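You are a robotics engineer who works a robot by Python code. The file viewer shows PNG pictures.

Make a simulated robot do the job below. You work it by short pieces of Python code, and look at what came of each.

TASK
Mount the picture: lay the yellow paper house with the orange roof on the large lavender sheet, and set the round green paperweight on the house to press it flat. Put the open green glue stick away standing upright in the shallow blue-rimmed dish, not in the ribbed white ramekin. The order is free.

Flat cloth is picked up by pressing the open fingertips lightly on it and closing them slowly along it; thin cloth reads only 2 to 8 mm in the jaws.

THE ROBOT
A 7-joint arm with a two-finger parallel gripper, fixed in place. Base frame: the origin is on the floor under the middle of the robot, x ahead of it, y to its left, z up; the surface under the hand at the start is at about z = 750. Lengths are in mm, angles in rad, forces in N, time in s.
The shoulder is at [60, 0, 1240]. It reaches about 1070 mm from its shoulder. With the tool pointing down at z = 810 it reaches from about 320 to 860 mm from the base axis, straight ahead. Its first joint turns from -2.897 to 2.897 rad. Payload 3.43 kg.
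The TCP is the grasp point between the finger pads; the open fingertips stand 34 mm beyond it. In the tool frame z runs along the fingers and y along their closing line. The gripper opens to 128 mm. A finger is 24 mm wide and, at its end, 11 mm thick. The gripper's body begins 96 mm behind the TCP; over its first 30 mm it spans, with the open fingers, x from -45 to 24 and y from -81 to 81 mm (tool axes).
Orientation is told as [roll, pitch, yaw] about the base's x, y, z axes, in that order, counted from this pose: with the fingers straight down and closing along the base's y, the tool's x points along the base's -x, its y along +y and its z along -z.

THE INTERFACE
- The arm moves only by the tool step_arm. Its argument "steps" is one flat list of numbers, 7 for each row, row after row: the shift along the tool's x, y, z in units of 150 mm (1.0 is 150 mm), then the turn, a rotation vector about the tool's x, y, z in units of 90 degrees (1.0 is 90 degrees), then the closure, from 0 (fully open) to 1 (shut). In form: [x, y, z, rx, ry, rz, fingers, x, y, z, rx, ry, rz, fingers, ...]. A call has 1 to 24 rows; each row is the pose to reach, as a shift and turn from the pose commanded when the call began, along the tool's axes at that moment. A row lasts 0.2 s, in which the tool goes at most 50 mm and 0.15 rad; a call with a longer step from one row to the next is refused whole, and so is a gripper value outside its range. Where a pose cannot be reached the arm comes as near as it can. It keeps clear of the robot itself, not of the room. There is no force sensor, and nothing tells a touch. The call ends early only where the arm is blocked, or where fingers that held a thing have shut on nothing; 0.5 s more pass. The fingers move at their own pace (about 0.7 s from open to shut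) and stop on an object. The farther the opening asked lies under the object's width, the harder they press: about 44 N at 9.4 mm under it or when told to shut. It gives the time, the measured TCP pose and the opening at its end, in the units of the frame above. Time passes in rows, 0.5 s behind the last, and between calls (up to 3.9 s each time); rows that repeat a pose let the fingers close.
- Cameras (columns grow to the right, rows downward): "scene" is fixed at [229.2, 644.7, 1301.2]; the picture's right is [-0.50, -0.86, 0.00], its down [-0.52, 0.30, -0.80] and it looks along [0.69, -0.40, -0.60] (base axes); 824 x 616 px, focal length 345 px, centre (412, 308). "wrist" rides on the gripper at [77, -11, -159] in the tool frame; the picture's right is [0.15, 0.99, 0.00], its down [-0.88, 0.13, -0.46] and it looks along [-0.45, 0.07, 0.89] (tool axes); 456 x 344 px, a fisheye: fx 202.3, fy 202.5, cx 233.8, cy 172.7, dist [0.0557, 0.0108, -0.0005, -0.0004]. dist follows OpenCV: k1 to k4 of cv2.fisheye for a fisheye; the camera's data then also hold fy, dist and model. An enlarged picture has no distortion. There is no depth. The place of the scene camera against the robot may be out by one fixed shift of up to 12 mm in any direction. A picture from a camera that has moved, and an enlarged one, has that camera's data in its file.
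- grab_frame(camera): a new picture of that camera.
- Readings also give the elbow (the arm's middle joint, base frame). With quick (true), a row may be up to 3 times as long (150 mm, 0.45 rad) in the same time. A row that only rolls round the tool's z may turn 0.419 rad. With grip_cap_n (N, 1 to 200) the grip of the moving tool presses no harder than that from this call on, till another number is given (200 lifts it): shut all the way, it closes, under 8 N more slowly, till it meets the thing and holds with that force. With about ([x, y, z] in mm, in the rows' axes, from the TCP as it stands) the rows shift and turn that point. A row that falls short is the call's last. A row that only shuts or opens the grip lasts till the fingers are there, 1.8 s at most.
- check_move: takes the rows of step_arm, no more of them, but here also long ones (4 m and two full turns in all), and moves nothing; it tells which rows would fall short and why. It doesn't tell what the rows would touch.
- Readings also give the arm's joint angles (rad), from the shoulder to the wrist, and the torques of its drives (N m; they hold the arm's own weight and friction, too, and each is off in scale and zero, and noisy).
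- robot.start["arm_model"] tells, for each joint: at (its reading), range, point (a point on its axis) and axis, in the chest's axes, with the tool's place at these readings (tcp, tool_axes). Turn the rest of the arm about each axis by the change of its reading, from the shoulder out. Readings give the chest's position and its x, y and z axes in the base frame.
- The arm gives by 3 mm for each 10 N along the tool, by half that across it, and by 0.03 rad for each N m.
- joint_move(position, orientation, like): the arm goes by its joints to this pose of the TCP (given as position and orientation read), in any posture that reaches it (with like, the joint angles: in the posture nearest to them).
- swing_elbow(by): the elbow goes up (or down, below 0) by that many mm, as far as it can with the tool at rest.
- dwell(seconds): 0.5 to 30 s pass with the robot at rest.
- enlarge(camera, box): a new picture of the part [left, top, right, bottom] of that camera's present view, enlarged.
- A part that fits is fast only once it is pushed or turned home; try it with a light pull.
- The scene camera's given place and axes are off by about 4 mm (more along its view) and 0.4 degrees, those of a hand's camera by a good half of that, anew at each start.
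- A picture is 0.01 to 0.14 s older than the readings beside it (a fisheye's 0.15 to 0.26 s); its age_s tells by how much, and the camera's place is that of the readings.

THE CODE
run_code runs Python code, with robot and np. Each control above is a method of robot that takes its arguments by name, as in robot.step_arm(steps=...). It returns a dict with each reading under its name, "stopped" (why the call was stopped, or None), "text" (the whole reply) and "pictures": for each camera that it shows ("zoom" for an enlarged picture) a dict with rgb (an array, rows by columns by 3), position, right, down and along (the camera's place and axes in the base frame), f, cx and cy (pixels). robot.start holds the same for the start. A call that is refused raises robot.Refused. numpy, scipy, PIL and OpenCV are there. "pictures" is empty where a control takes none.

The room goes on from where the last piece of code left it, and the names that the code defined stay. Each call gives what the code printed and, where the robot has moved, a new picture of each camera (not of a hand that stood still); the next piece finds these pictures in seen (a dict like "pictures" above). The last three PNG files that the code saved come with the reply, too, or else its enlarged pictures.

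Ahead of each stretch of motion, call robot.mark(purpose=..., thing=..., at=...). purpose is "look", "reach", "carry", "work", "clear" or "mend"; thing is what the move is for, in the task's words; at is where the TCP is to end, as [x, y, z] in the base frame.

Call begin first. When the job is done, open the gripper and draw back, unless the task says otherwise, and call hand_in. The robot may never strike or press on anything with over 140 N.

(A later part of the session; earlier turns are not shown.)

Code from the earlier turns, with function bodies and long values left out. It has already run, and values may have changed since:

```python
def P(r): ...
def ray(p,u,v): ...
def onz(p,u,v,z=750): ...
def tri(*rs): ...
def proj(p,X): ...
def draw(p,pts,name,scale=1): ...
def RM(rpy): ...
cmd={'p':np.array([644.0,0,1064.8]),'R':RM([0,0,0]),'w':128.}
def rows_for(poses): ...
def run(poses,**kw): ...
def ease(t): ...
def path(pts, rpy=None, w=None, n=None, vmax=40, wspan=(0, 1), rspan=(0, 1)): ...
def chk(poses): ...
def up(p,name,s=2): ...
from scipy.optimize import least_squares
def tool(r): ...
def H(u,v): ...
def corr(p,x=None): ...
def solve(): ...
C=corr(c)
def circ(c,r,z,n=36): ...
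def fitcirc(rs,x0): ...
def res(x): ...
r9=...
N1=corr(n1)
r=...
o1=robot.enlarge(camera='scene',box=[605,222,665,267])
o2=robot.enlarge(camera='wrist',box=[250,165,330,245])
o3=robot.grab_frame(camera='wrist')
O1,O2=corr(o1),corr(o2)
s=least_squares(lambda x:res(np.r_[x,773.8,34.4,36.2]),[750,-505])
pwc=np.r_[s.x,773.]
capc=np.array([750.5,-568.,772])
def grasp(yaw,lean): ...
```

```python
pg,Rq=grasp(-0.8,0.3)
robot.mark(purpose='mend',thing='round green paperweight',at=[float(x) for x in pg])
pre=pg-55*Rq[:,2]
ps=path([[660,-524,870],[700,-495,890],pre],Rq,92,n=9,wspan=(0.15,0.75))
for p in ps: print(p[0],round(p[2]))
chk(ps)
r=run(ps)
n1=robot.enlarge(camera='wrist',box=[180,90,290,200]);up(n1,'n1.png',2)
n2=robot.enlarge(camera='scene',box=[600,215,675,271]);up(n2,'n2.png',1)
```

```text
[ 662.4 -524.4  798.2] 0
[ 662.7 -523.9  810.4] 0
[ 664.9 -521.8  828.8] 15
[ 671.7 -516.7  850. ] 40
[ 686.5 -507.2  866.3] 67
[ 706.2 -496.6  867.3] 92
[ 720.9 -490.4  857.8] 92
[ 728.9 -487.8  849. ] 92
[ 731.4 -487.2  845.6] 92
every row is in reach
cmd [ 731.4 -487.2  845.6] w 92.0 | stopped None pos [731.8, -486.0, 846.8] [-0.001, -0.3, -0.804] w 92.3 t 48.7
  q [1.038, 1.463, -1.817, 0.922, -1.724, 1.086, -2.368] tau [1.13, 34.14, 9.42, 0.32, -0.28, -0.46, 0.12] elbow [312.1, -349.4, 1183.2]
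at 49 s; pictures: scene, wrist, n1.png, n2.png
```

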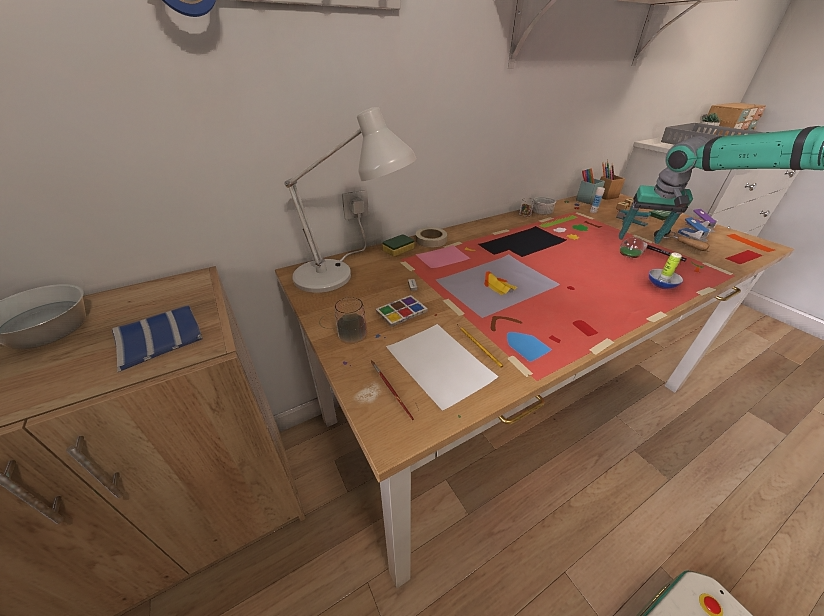

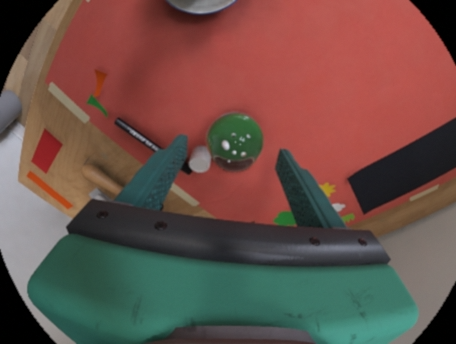

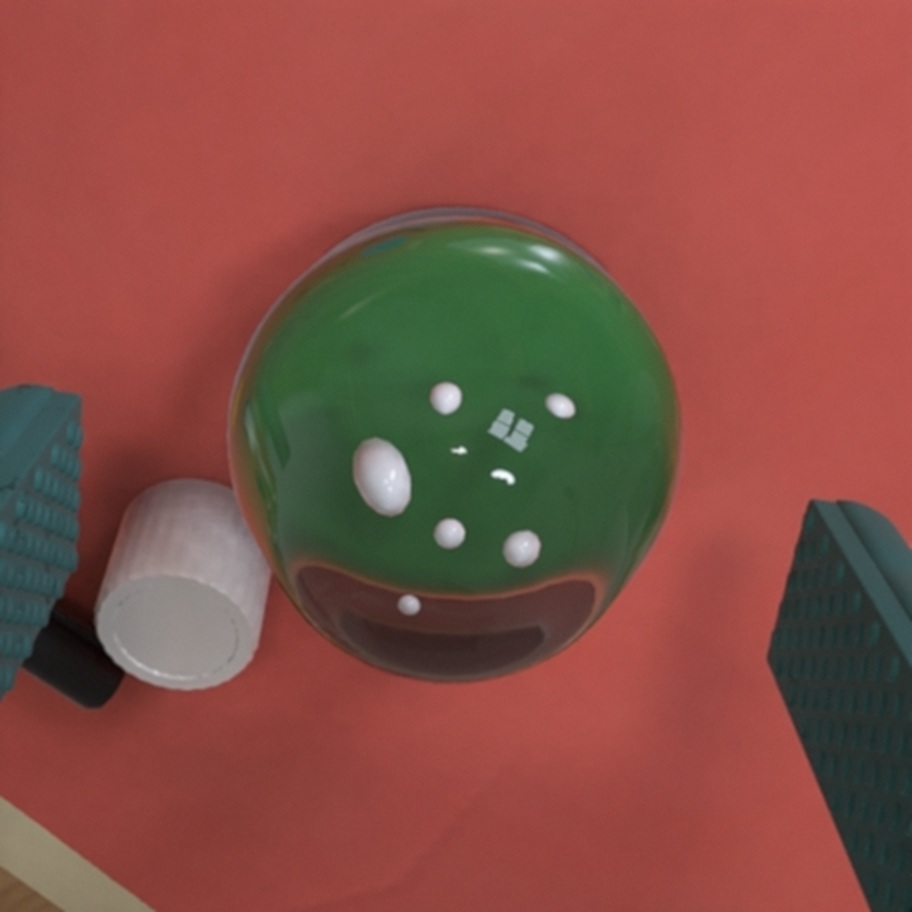

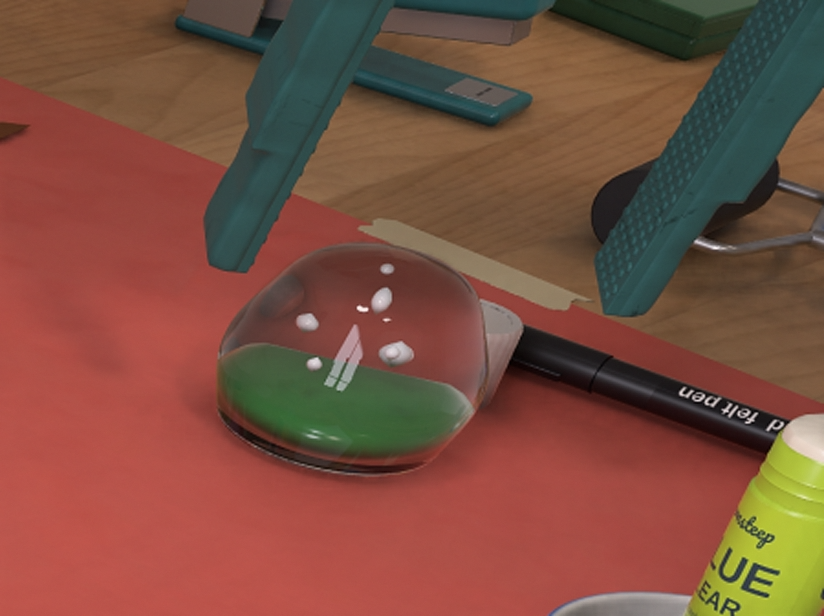

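```python
N1=corr(n1)
sil=[ray(N1,*H(*p)) for p in [(620,286),(682,430),(625,600),(450,684),(290,610),(227,440),(290,287)]]*3+[ray(O1,*p) for p in [(205,345),(240,290),(310,226),(400,205),(490,231),(530,275),(543,340),(527,405)]]
s=least_squares(res,[750,-505,770,35,35]);print('pw',s.x,np.abs(s.fun).max())
pwc=np.r_[s.x[:2],773.]
pg,Rq=grasp(-0.8,0.3)
pg=pg+[0,-0.5,-0.5]
ps=path([pg],Rq,88,n=5)
r=run(ps)
n1=robot.enlarge(camera='wrist',box=[170,100,300,230]);up(n1,'n1.png',2)
n2=robot.enlarge(camera='scene',box=[600,215,675,271]);up(n2,'n2.png',1)
```

```text
pw [ 749.  -501.8  777.3   34.3   34.4] 3.424178496510791
cmd [ 744.7 -497.9  792.6] w 88.0 | stopped None pos [743.4, -496.3, 793.6] [0.001, -0.298, -0.804] w 89.1 t 50.1
  q [0.935, 1.372, -1.805, 0.682, -1.702, 1.023, -2.499] tau [0.14, 35.52, 6.89, 0.04, -0.25, -0.55, 0.13] elbow [346.4, -319.1, 1145.5]
at 50 s; pictures: scene, wrist, n1.png, n2.png
```

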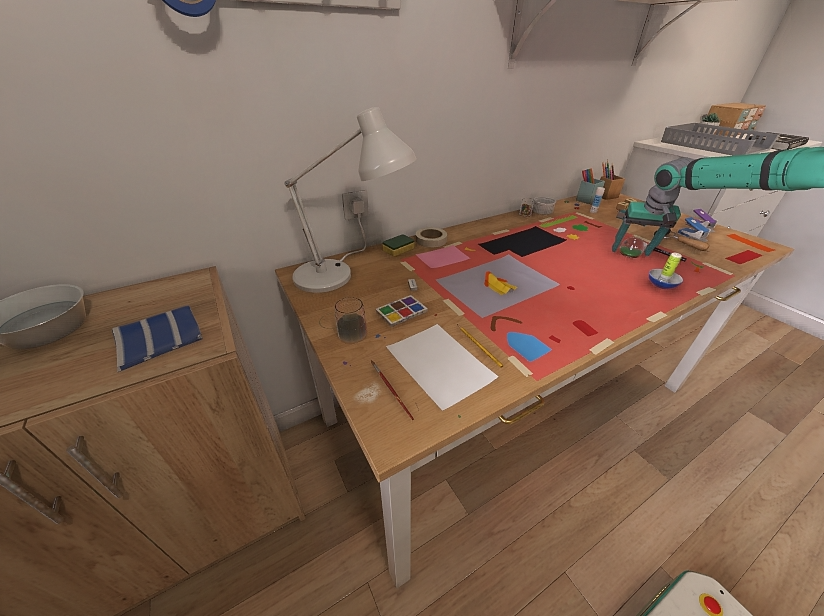

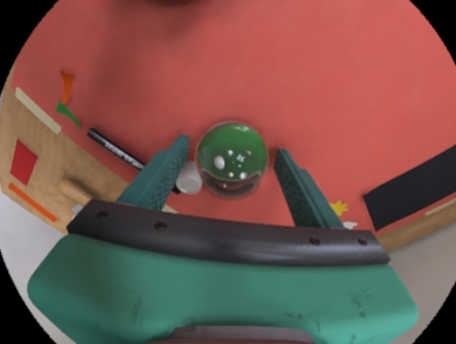

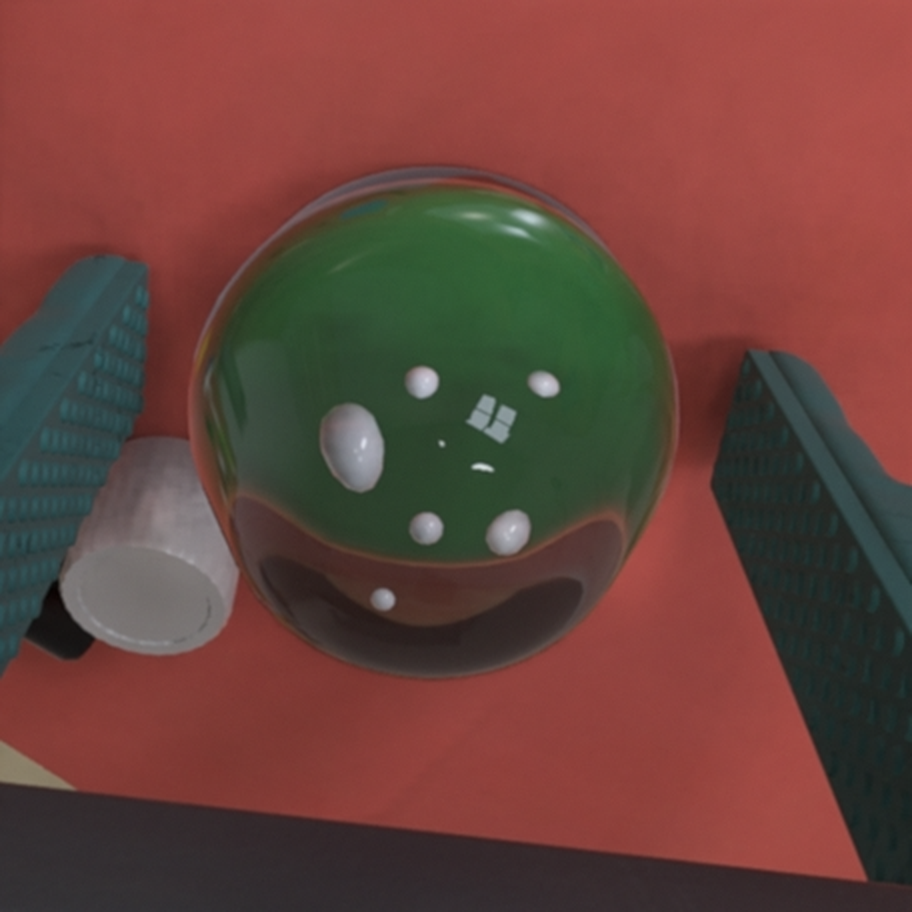

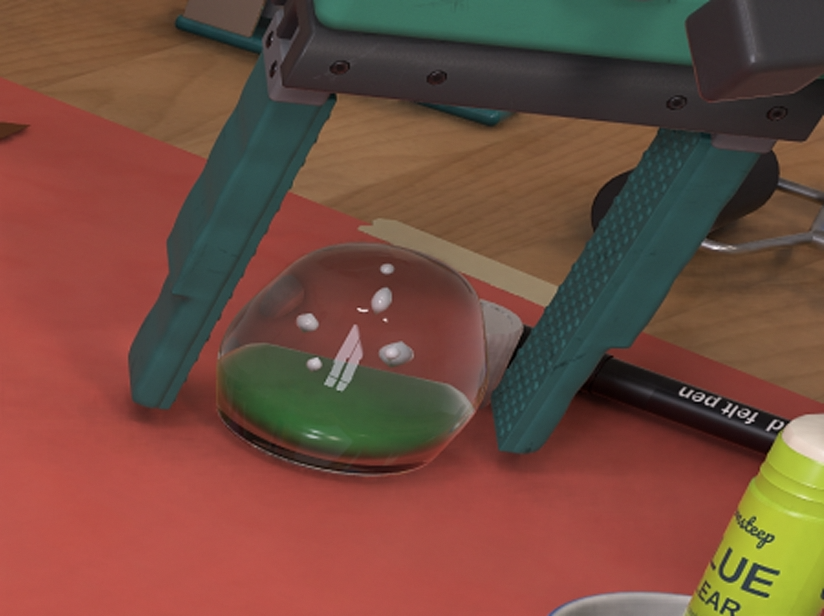

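```python
N1=corr(n1)
sil=[ray(N1,*H(*p)) for p in [(650,310),(680,420),(630,560),(440,679),(260,600),(188,420),(205,320)]]
s=least_squares(lambda x:res(np.r_[x,34.4,36.]),[750,-505,773]);print('pw',s.x,np.abs(s.fun).max())
T,R=tool(r);off=R.T@(s.x-T);print('tool frame',off)
if abs(off[0])<5:
    ps=[(cmd['p'],cmd['R'],w) for w in (78,70,0)]
    r=run(ps,grip_cap_n=40); r10=r
    n3=robot.enlarge(camera='wrist',box=[170,100,300,230]);up(n3,'n1.png',2)
    n4=robot.enlarge(camera='scene',box=[600,215,675,271]);up(n4,'n2.png',1)
    k6=robot.enlarge(camera='scene',box=[473,262,523,300]);up(k6,'k5.png',1)
```

```text
pw [ 747.7 -503.   776.3] 0.7503682233920941
tool frame [-2.4 -1.5 18.9]
cmd [ 744.7 -497.9  792.6] w 0 | stopped None pos [743.7, -497.7, 794.4] [0.001, -0.298, -0.804] w 68.9 t 51.6
  q [0.937, 1.374, -1.806, 0.684, -1.702, 1.023, -2.498] tau [0.6, 34.2, 7.37, -0.04, -0.26, -0.45, 0.11] elbow [343.1, -317.8, 1145.9]
at 52 s; pictures: scene, wrist, n1.png, n2.png, k5.png
```

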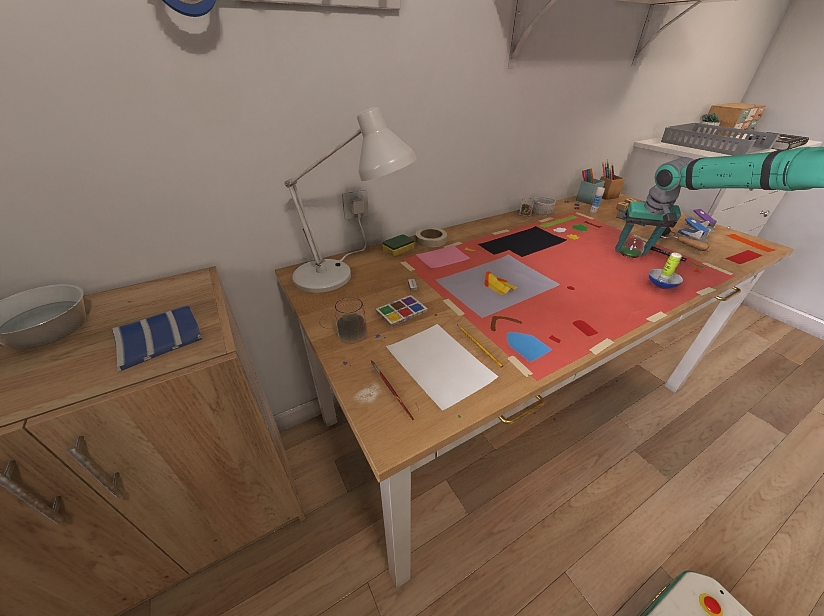

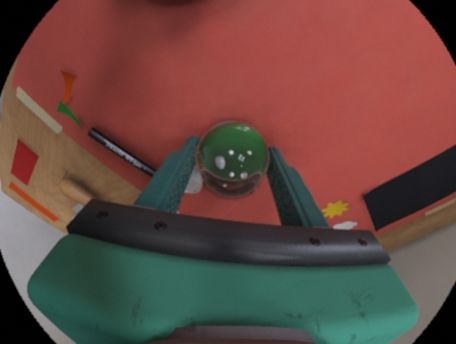

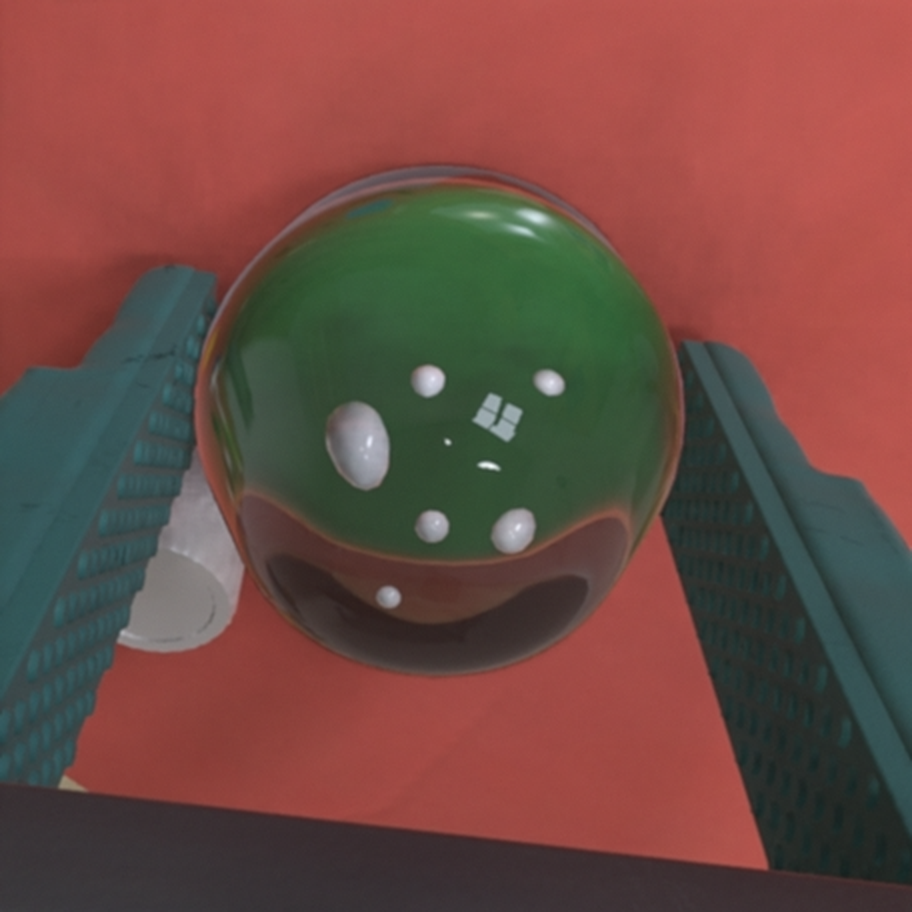

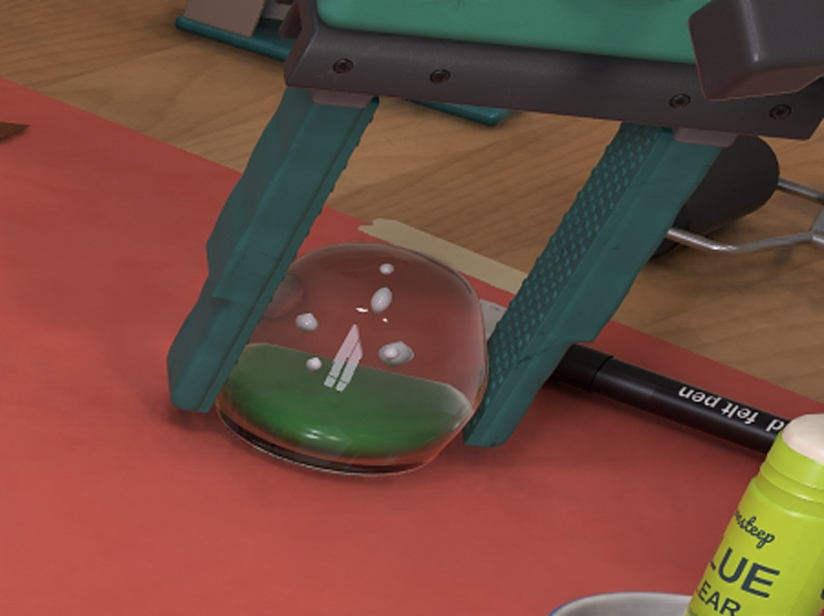

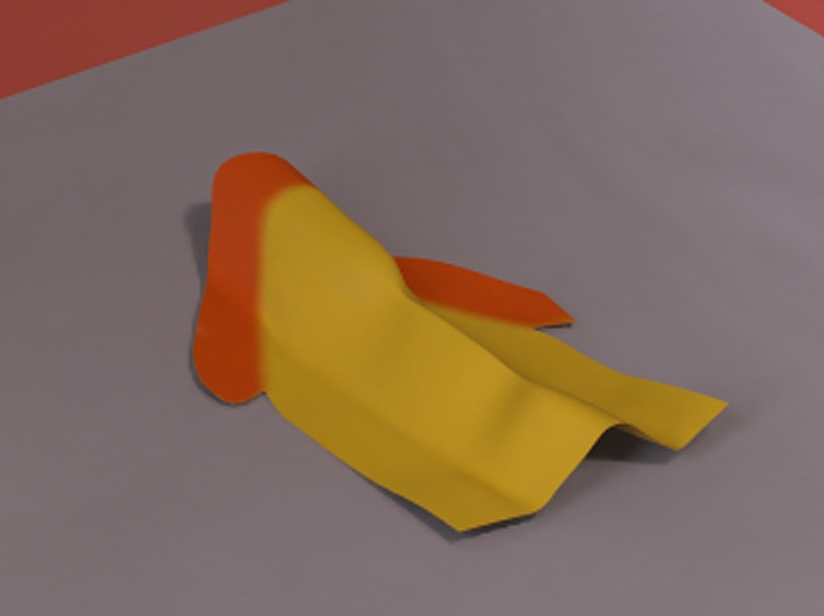

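```python
Rs=RM([0,-0.3,-0.05])
robot.mark(purpose='carry',thing='round green paperweight',at=[817,5,795])
ps=path([[744,-498,900],[745,-470,870],[815,-20,880],[817,5,890],[817,5,832]],Rs,n=21)
print(max(np.linalg.norm(ps[i+1][0]-ps[i][0]) for i in range(len(ps)-1)))
t=robot.check_move(steps=rows_for(ps+[([817,5,790],Rs,0)]))['text'];print(t)
if 'every row is in reach' in t:
    r=run(ps); r11=r
    n1=robot.enlarge(camera='wrist',box=[170,100,300,230]);up(n1,'n1.png',2)
    k6=robot.enlarge(camera='scene',box=[463,245,538,301]);up(k6,'k5.png',1)
```

```text
43.17656341725366
every row is in reach
cmd [817.   5. 832.] w 0.0 | stopped None pos [815.8, 7.1, 832.1] [0.004, -0.299, -0.054] w 68.9 t 56.1
  q [0.592, 1.459, -1.834, 1.304, -1.848, 1.084, -2.265] tau [0.56, 32.78, 12.64, 1.14, -0.49, -0.61, 0.18] elbow [439.0, -208.6, 1180.4]
at 56 s; pictures: scene, wrist, n1.png, k5.png
```

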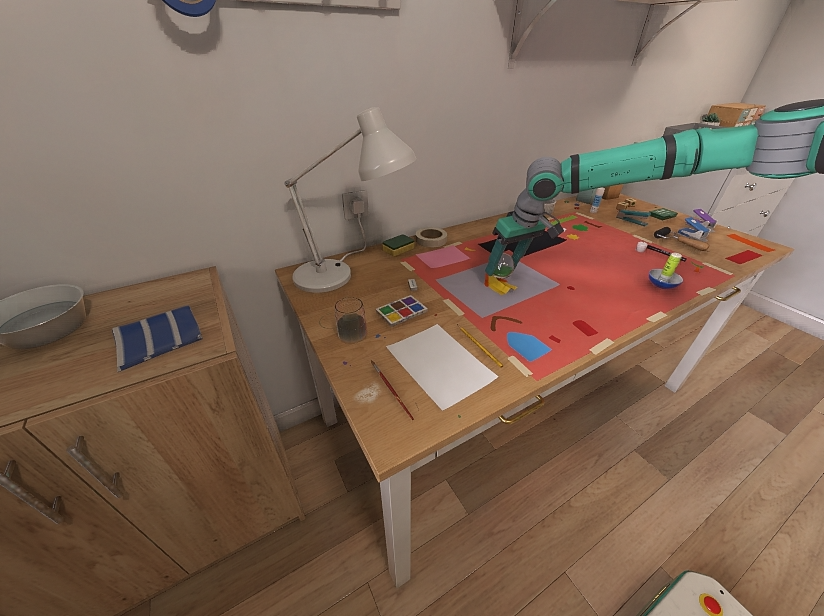

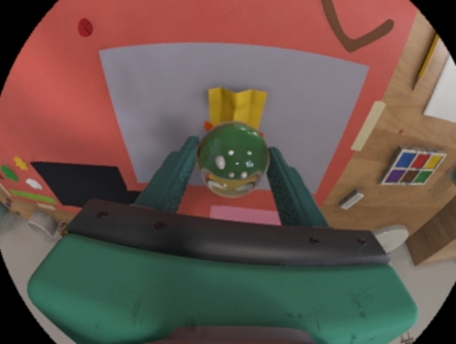

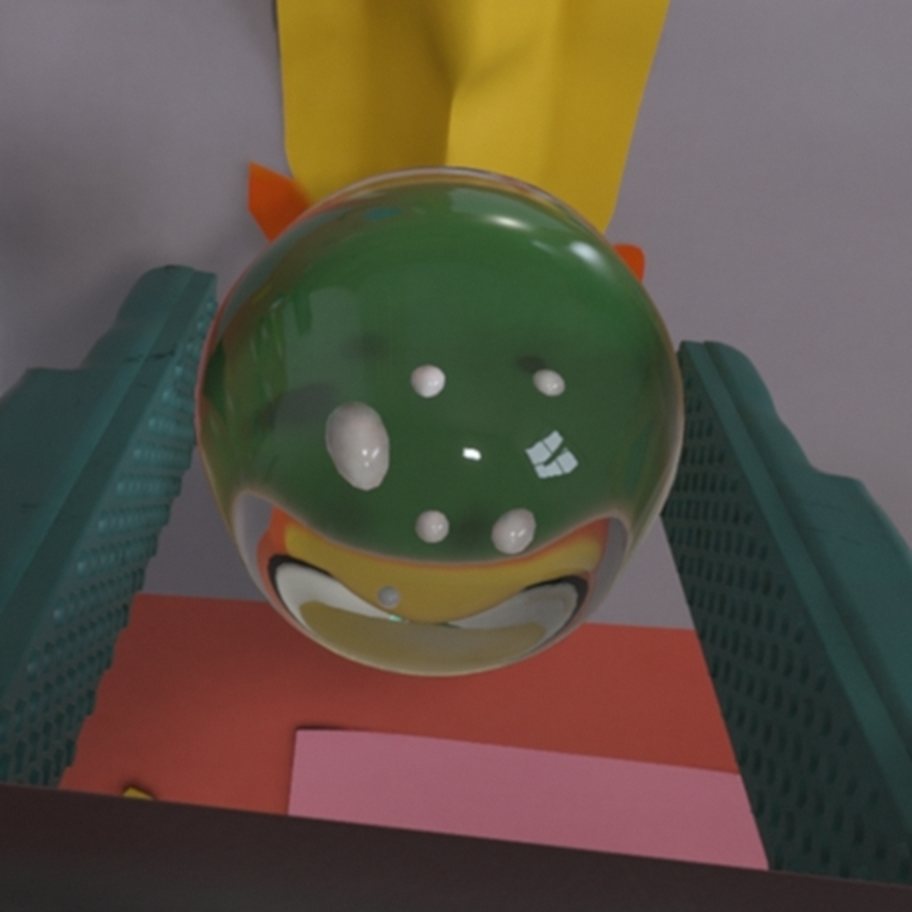

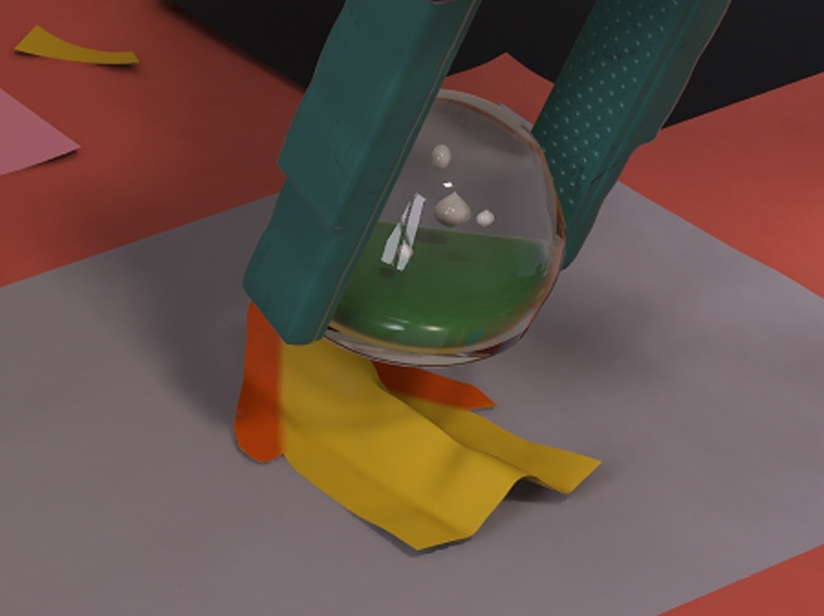

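```python
ps=path([[817.5,4,792]],RM([0,-0.299,-0.05]),n=8)
r=run(ps)
n1=robot.enlarge(camera='wrist',box=[170,85,300,215]);up(n1,'n1.png',2)
k6=robot.enlarge(camera='scene',box=[468,256,530,302]);up(k6,'k5.png',1)
```

```text
cmd [817.5   4.  792. ] w 0.0 | stopped None pos [816.6, 5.3, 793.6] [0.004, -0.301, -0.056] w 68.9 t 58.0
  q [0.578, 1.401, -1.847, 1.253, -1.888, 1.047, -2.278] tau [-0.32, 30.93, 10.42, 1.77, -0.13, -0.47, 0.23] elbow [438.1, -196.8, 1154.8]
at 58 s; pictures: scene, wrist, n1.png, k5.png
```

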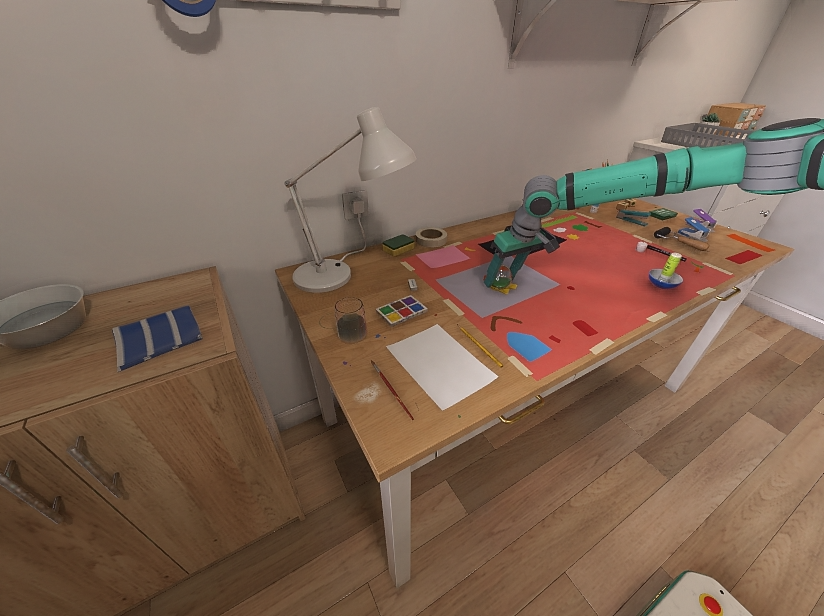

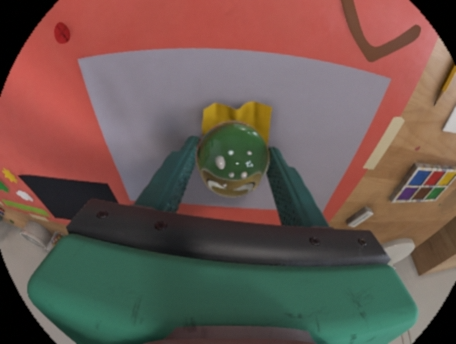

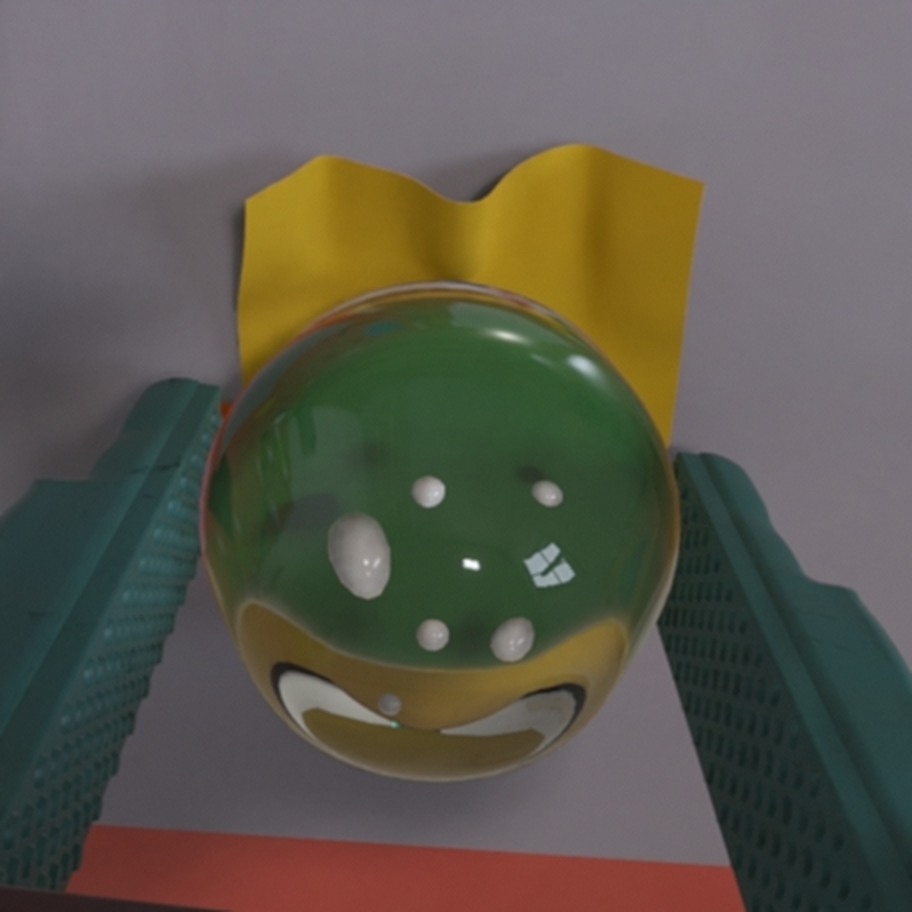

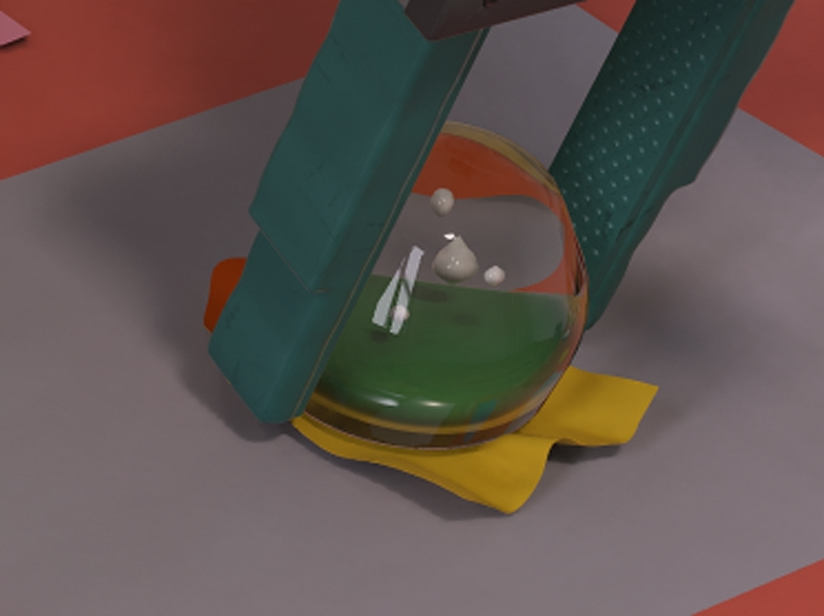

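```python
N1=corr(n1);K6=corr(k6)
for n,uv,uw in [('base-',(659,387),(246,199)),('foot-',(627,444),(325,154)),('ridge',(556,439),(475,202)),('foot+',(512,513),(585,144))]:
    print(n,tri(ray(K6,*uv),ray(N1,*H(*uw))))
for z in (752,756,760,764,768): 
    X=onz(N1,*H(704,184),z); print(X,proj(K6,X))
T,R=tool(r); cc=T+R@[-2.0,0,19.5]; print('pw centre',cc)
draw(K6,circ(cc,30,750.5),'k6.png')
T,R=tool(r10); c0=T+R@[-2.0,0,19.5]; print(c0)
draw(corr(n4),circ(c0,30,750.5),'k7.png')
```

```text
base- (array([779.7, -24.4, 765.5]), [1.0, 1.0])
foot- (array([777.3, -15.5, 755.3]), [1.1, 1.1])
ridge (array([778.5,   5. , 762.5]), [0.9, 0.9])
foot+ (array([774.1,  18.9, 751.2]), [1.1, 1.1])
[778.7  36.2 752. ] [430.6 518.7]
[776.8  35.4 756. ] [442.7 506.3]
[775.   34.6 760. ] [454.9 493.8]
[773.1  33.8 764. ] [467.2 481.2]
[771.2  33.  768. ] [479.6 468.6]
pw centre [824.3   4.9 775.6]
[ 749.  -503.2  776.3]
at 58 s; pictures: k6.png, k7.png
```

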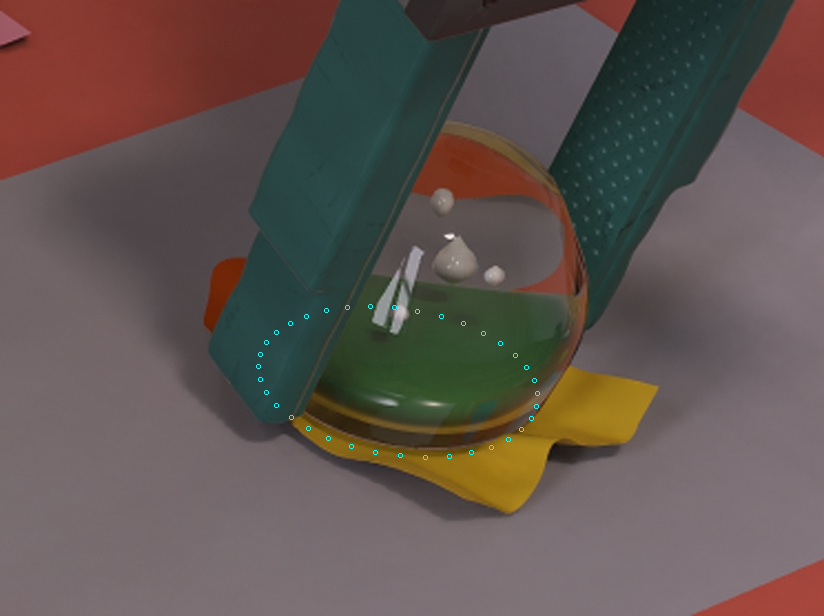

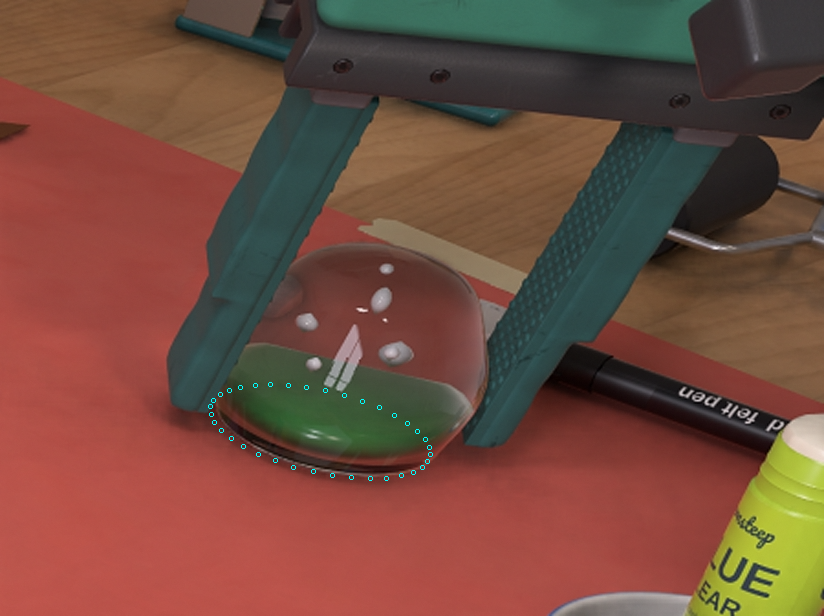

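```python
robot.mark(purpose='clear',thing='round green paperweight',at=[740,5,970])
p0=cmd['p'].copy()
ps=[(p0+[0,0,1],cmd['R'],76),(p0+[0,0,2],cmd['R'],92)]
save=dict(cmd); cmd.update(p=ps[-1][0],w=92)
ps+=path([p0-110*cmd['R'][:,2],[740,5,970]],None,128,n=8,wspan=(0.1,0.8))
cmd.update(save)
r=run(ps)
e1=robot.enlarge(camera='scene',box=[468,256,530,302]);up(e1,'e1.png',1)
e2=robot.enlarge(camera='scene',box=[400,150,824,400]);up(e2,'e2.png',1)
u,v=proj(corr(P(robot.grab_frame(camera='wrist'))),[824,5,770])
e3=robot.enlarge(camera='wrist',box=[int(u-40),int(v-40),int(u+40),int(v+40)]);up(e3,'e3.png',2)
```

```text
cmd [740.   5. 970.] w 128.0 | stopped None pos [739.7, 5.5, 970.3] [0.002, -0.298, -0.05] w 127.6 t 60.3
  q [0.759, 1.649, -1.719, 1.688, -1.765, 1.248, -2.112] tau [-0.12, 27.17, 13.25, 0.13, -0.31, -0.27, 0.04] elbow [401.2, -269.0, 1267.3]
at 60 s; pictures: scene, wrist, e1.png, e2.png, e3.png
```

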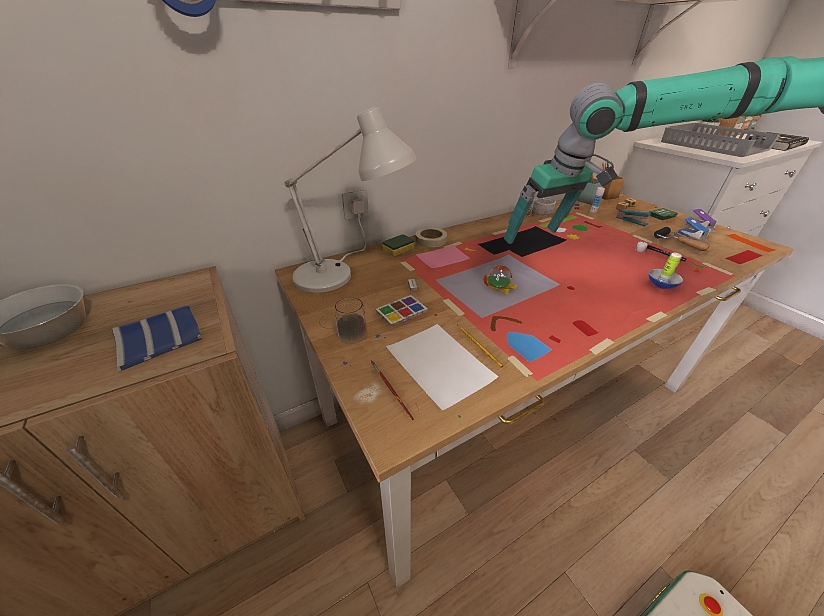

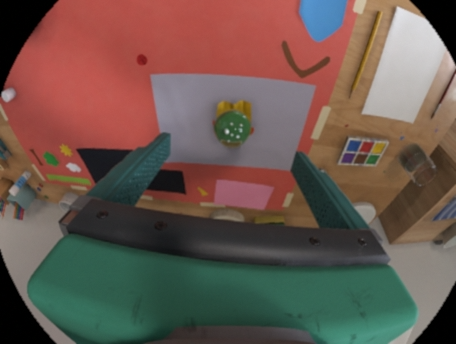

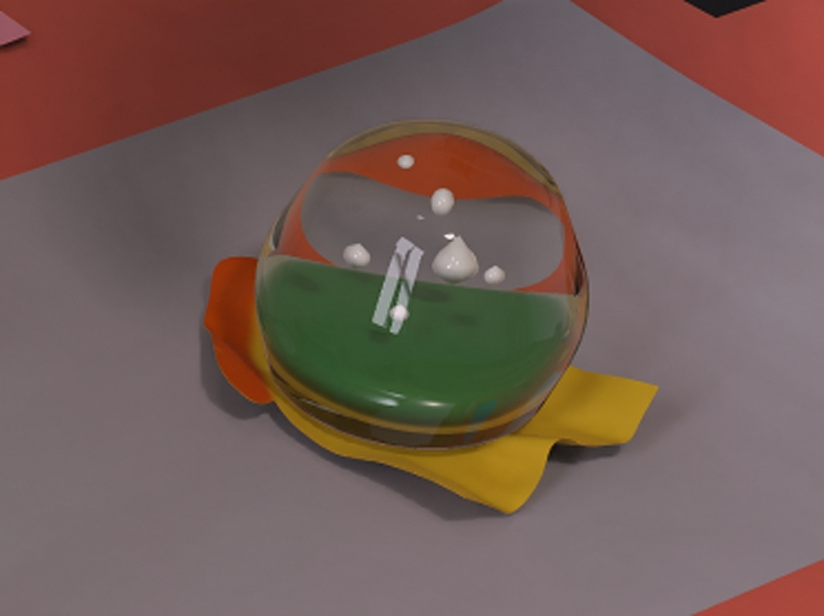

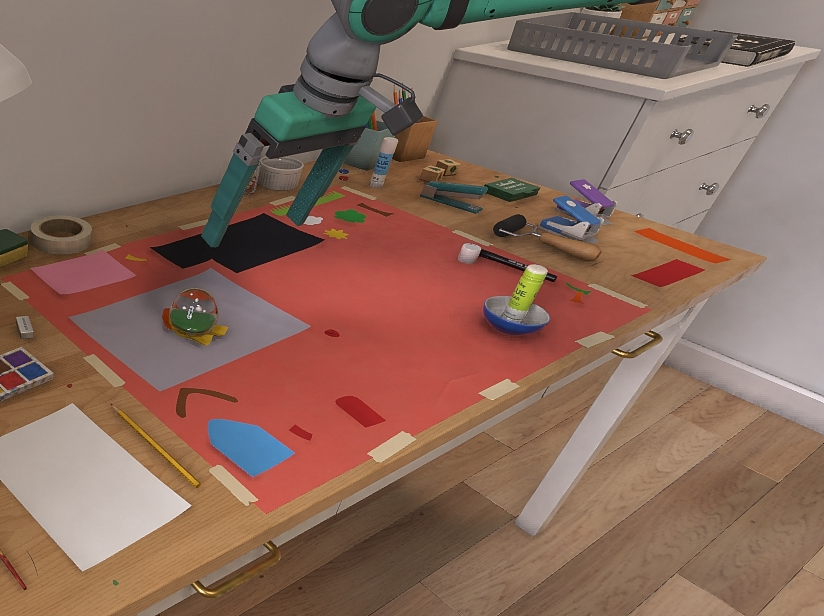

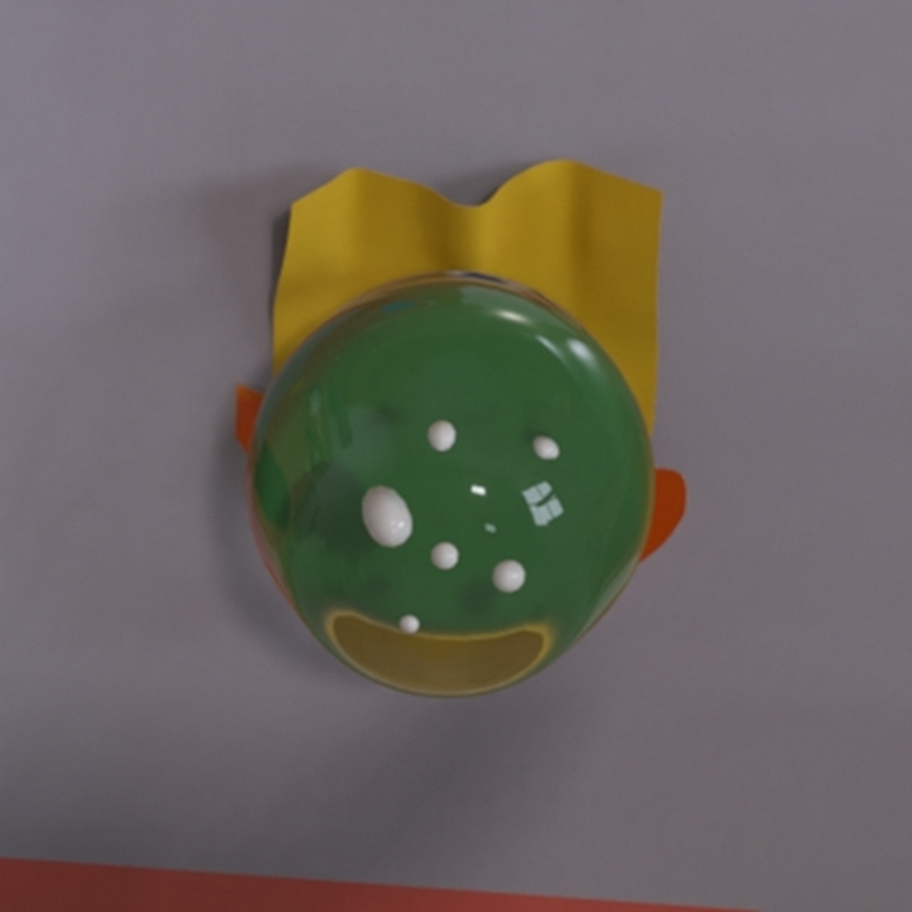

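Request:
hand_in()

```text
Handed in.
```

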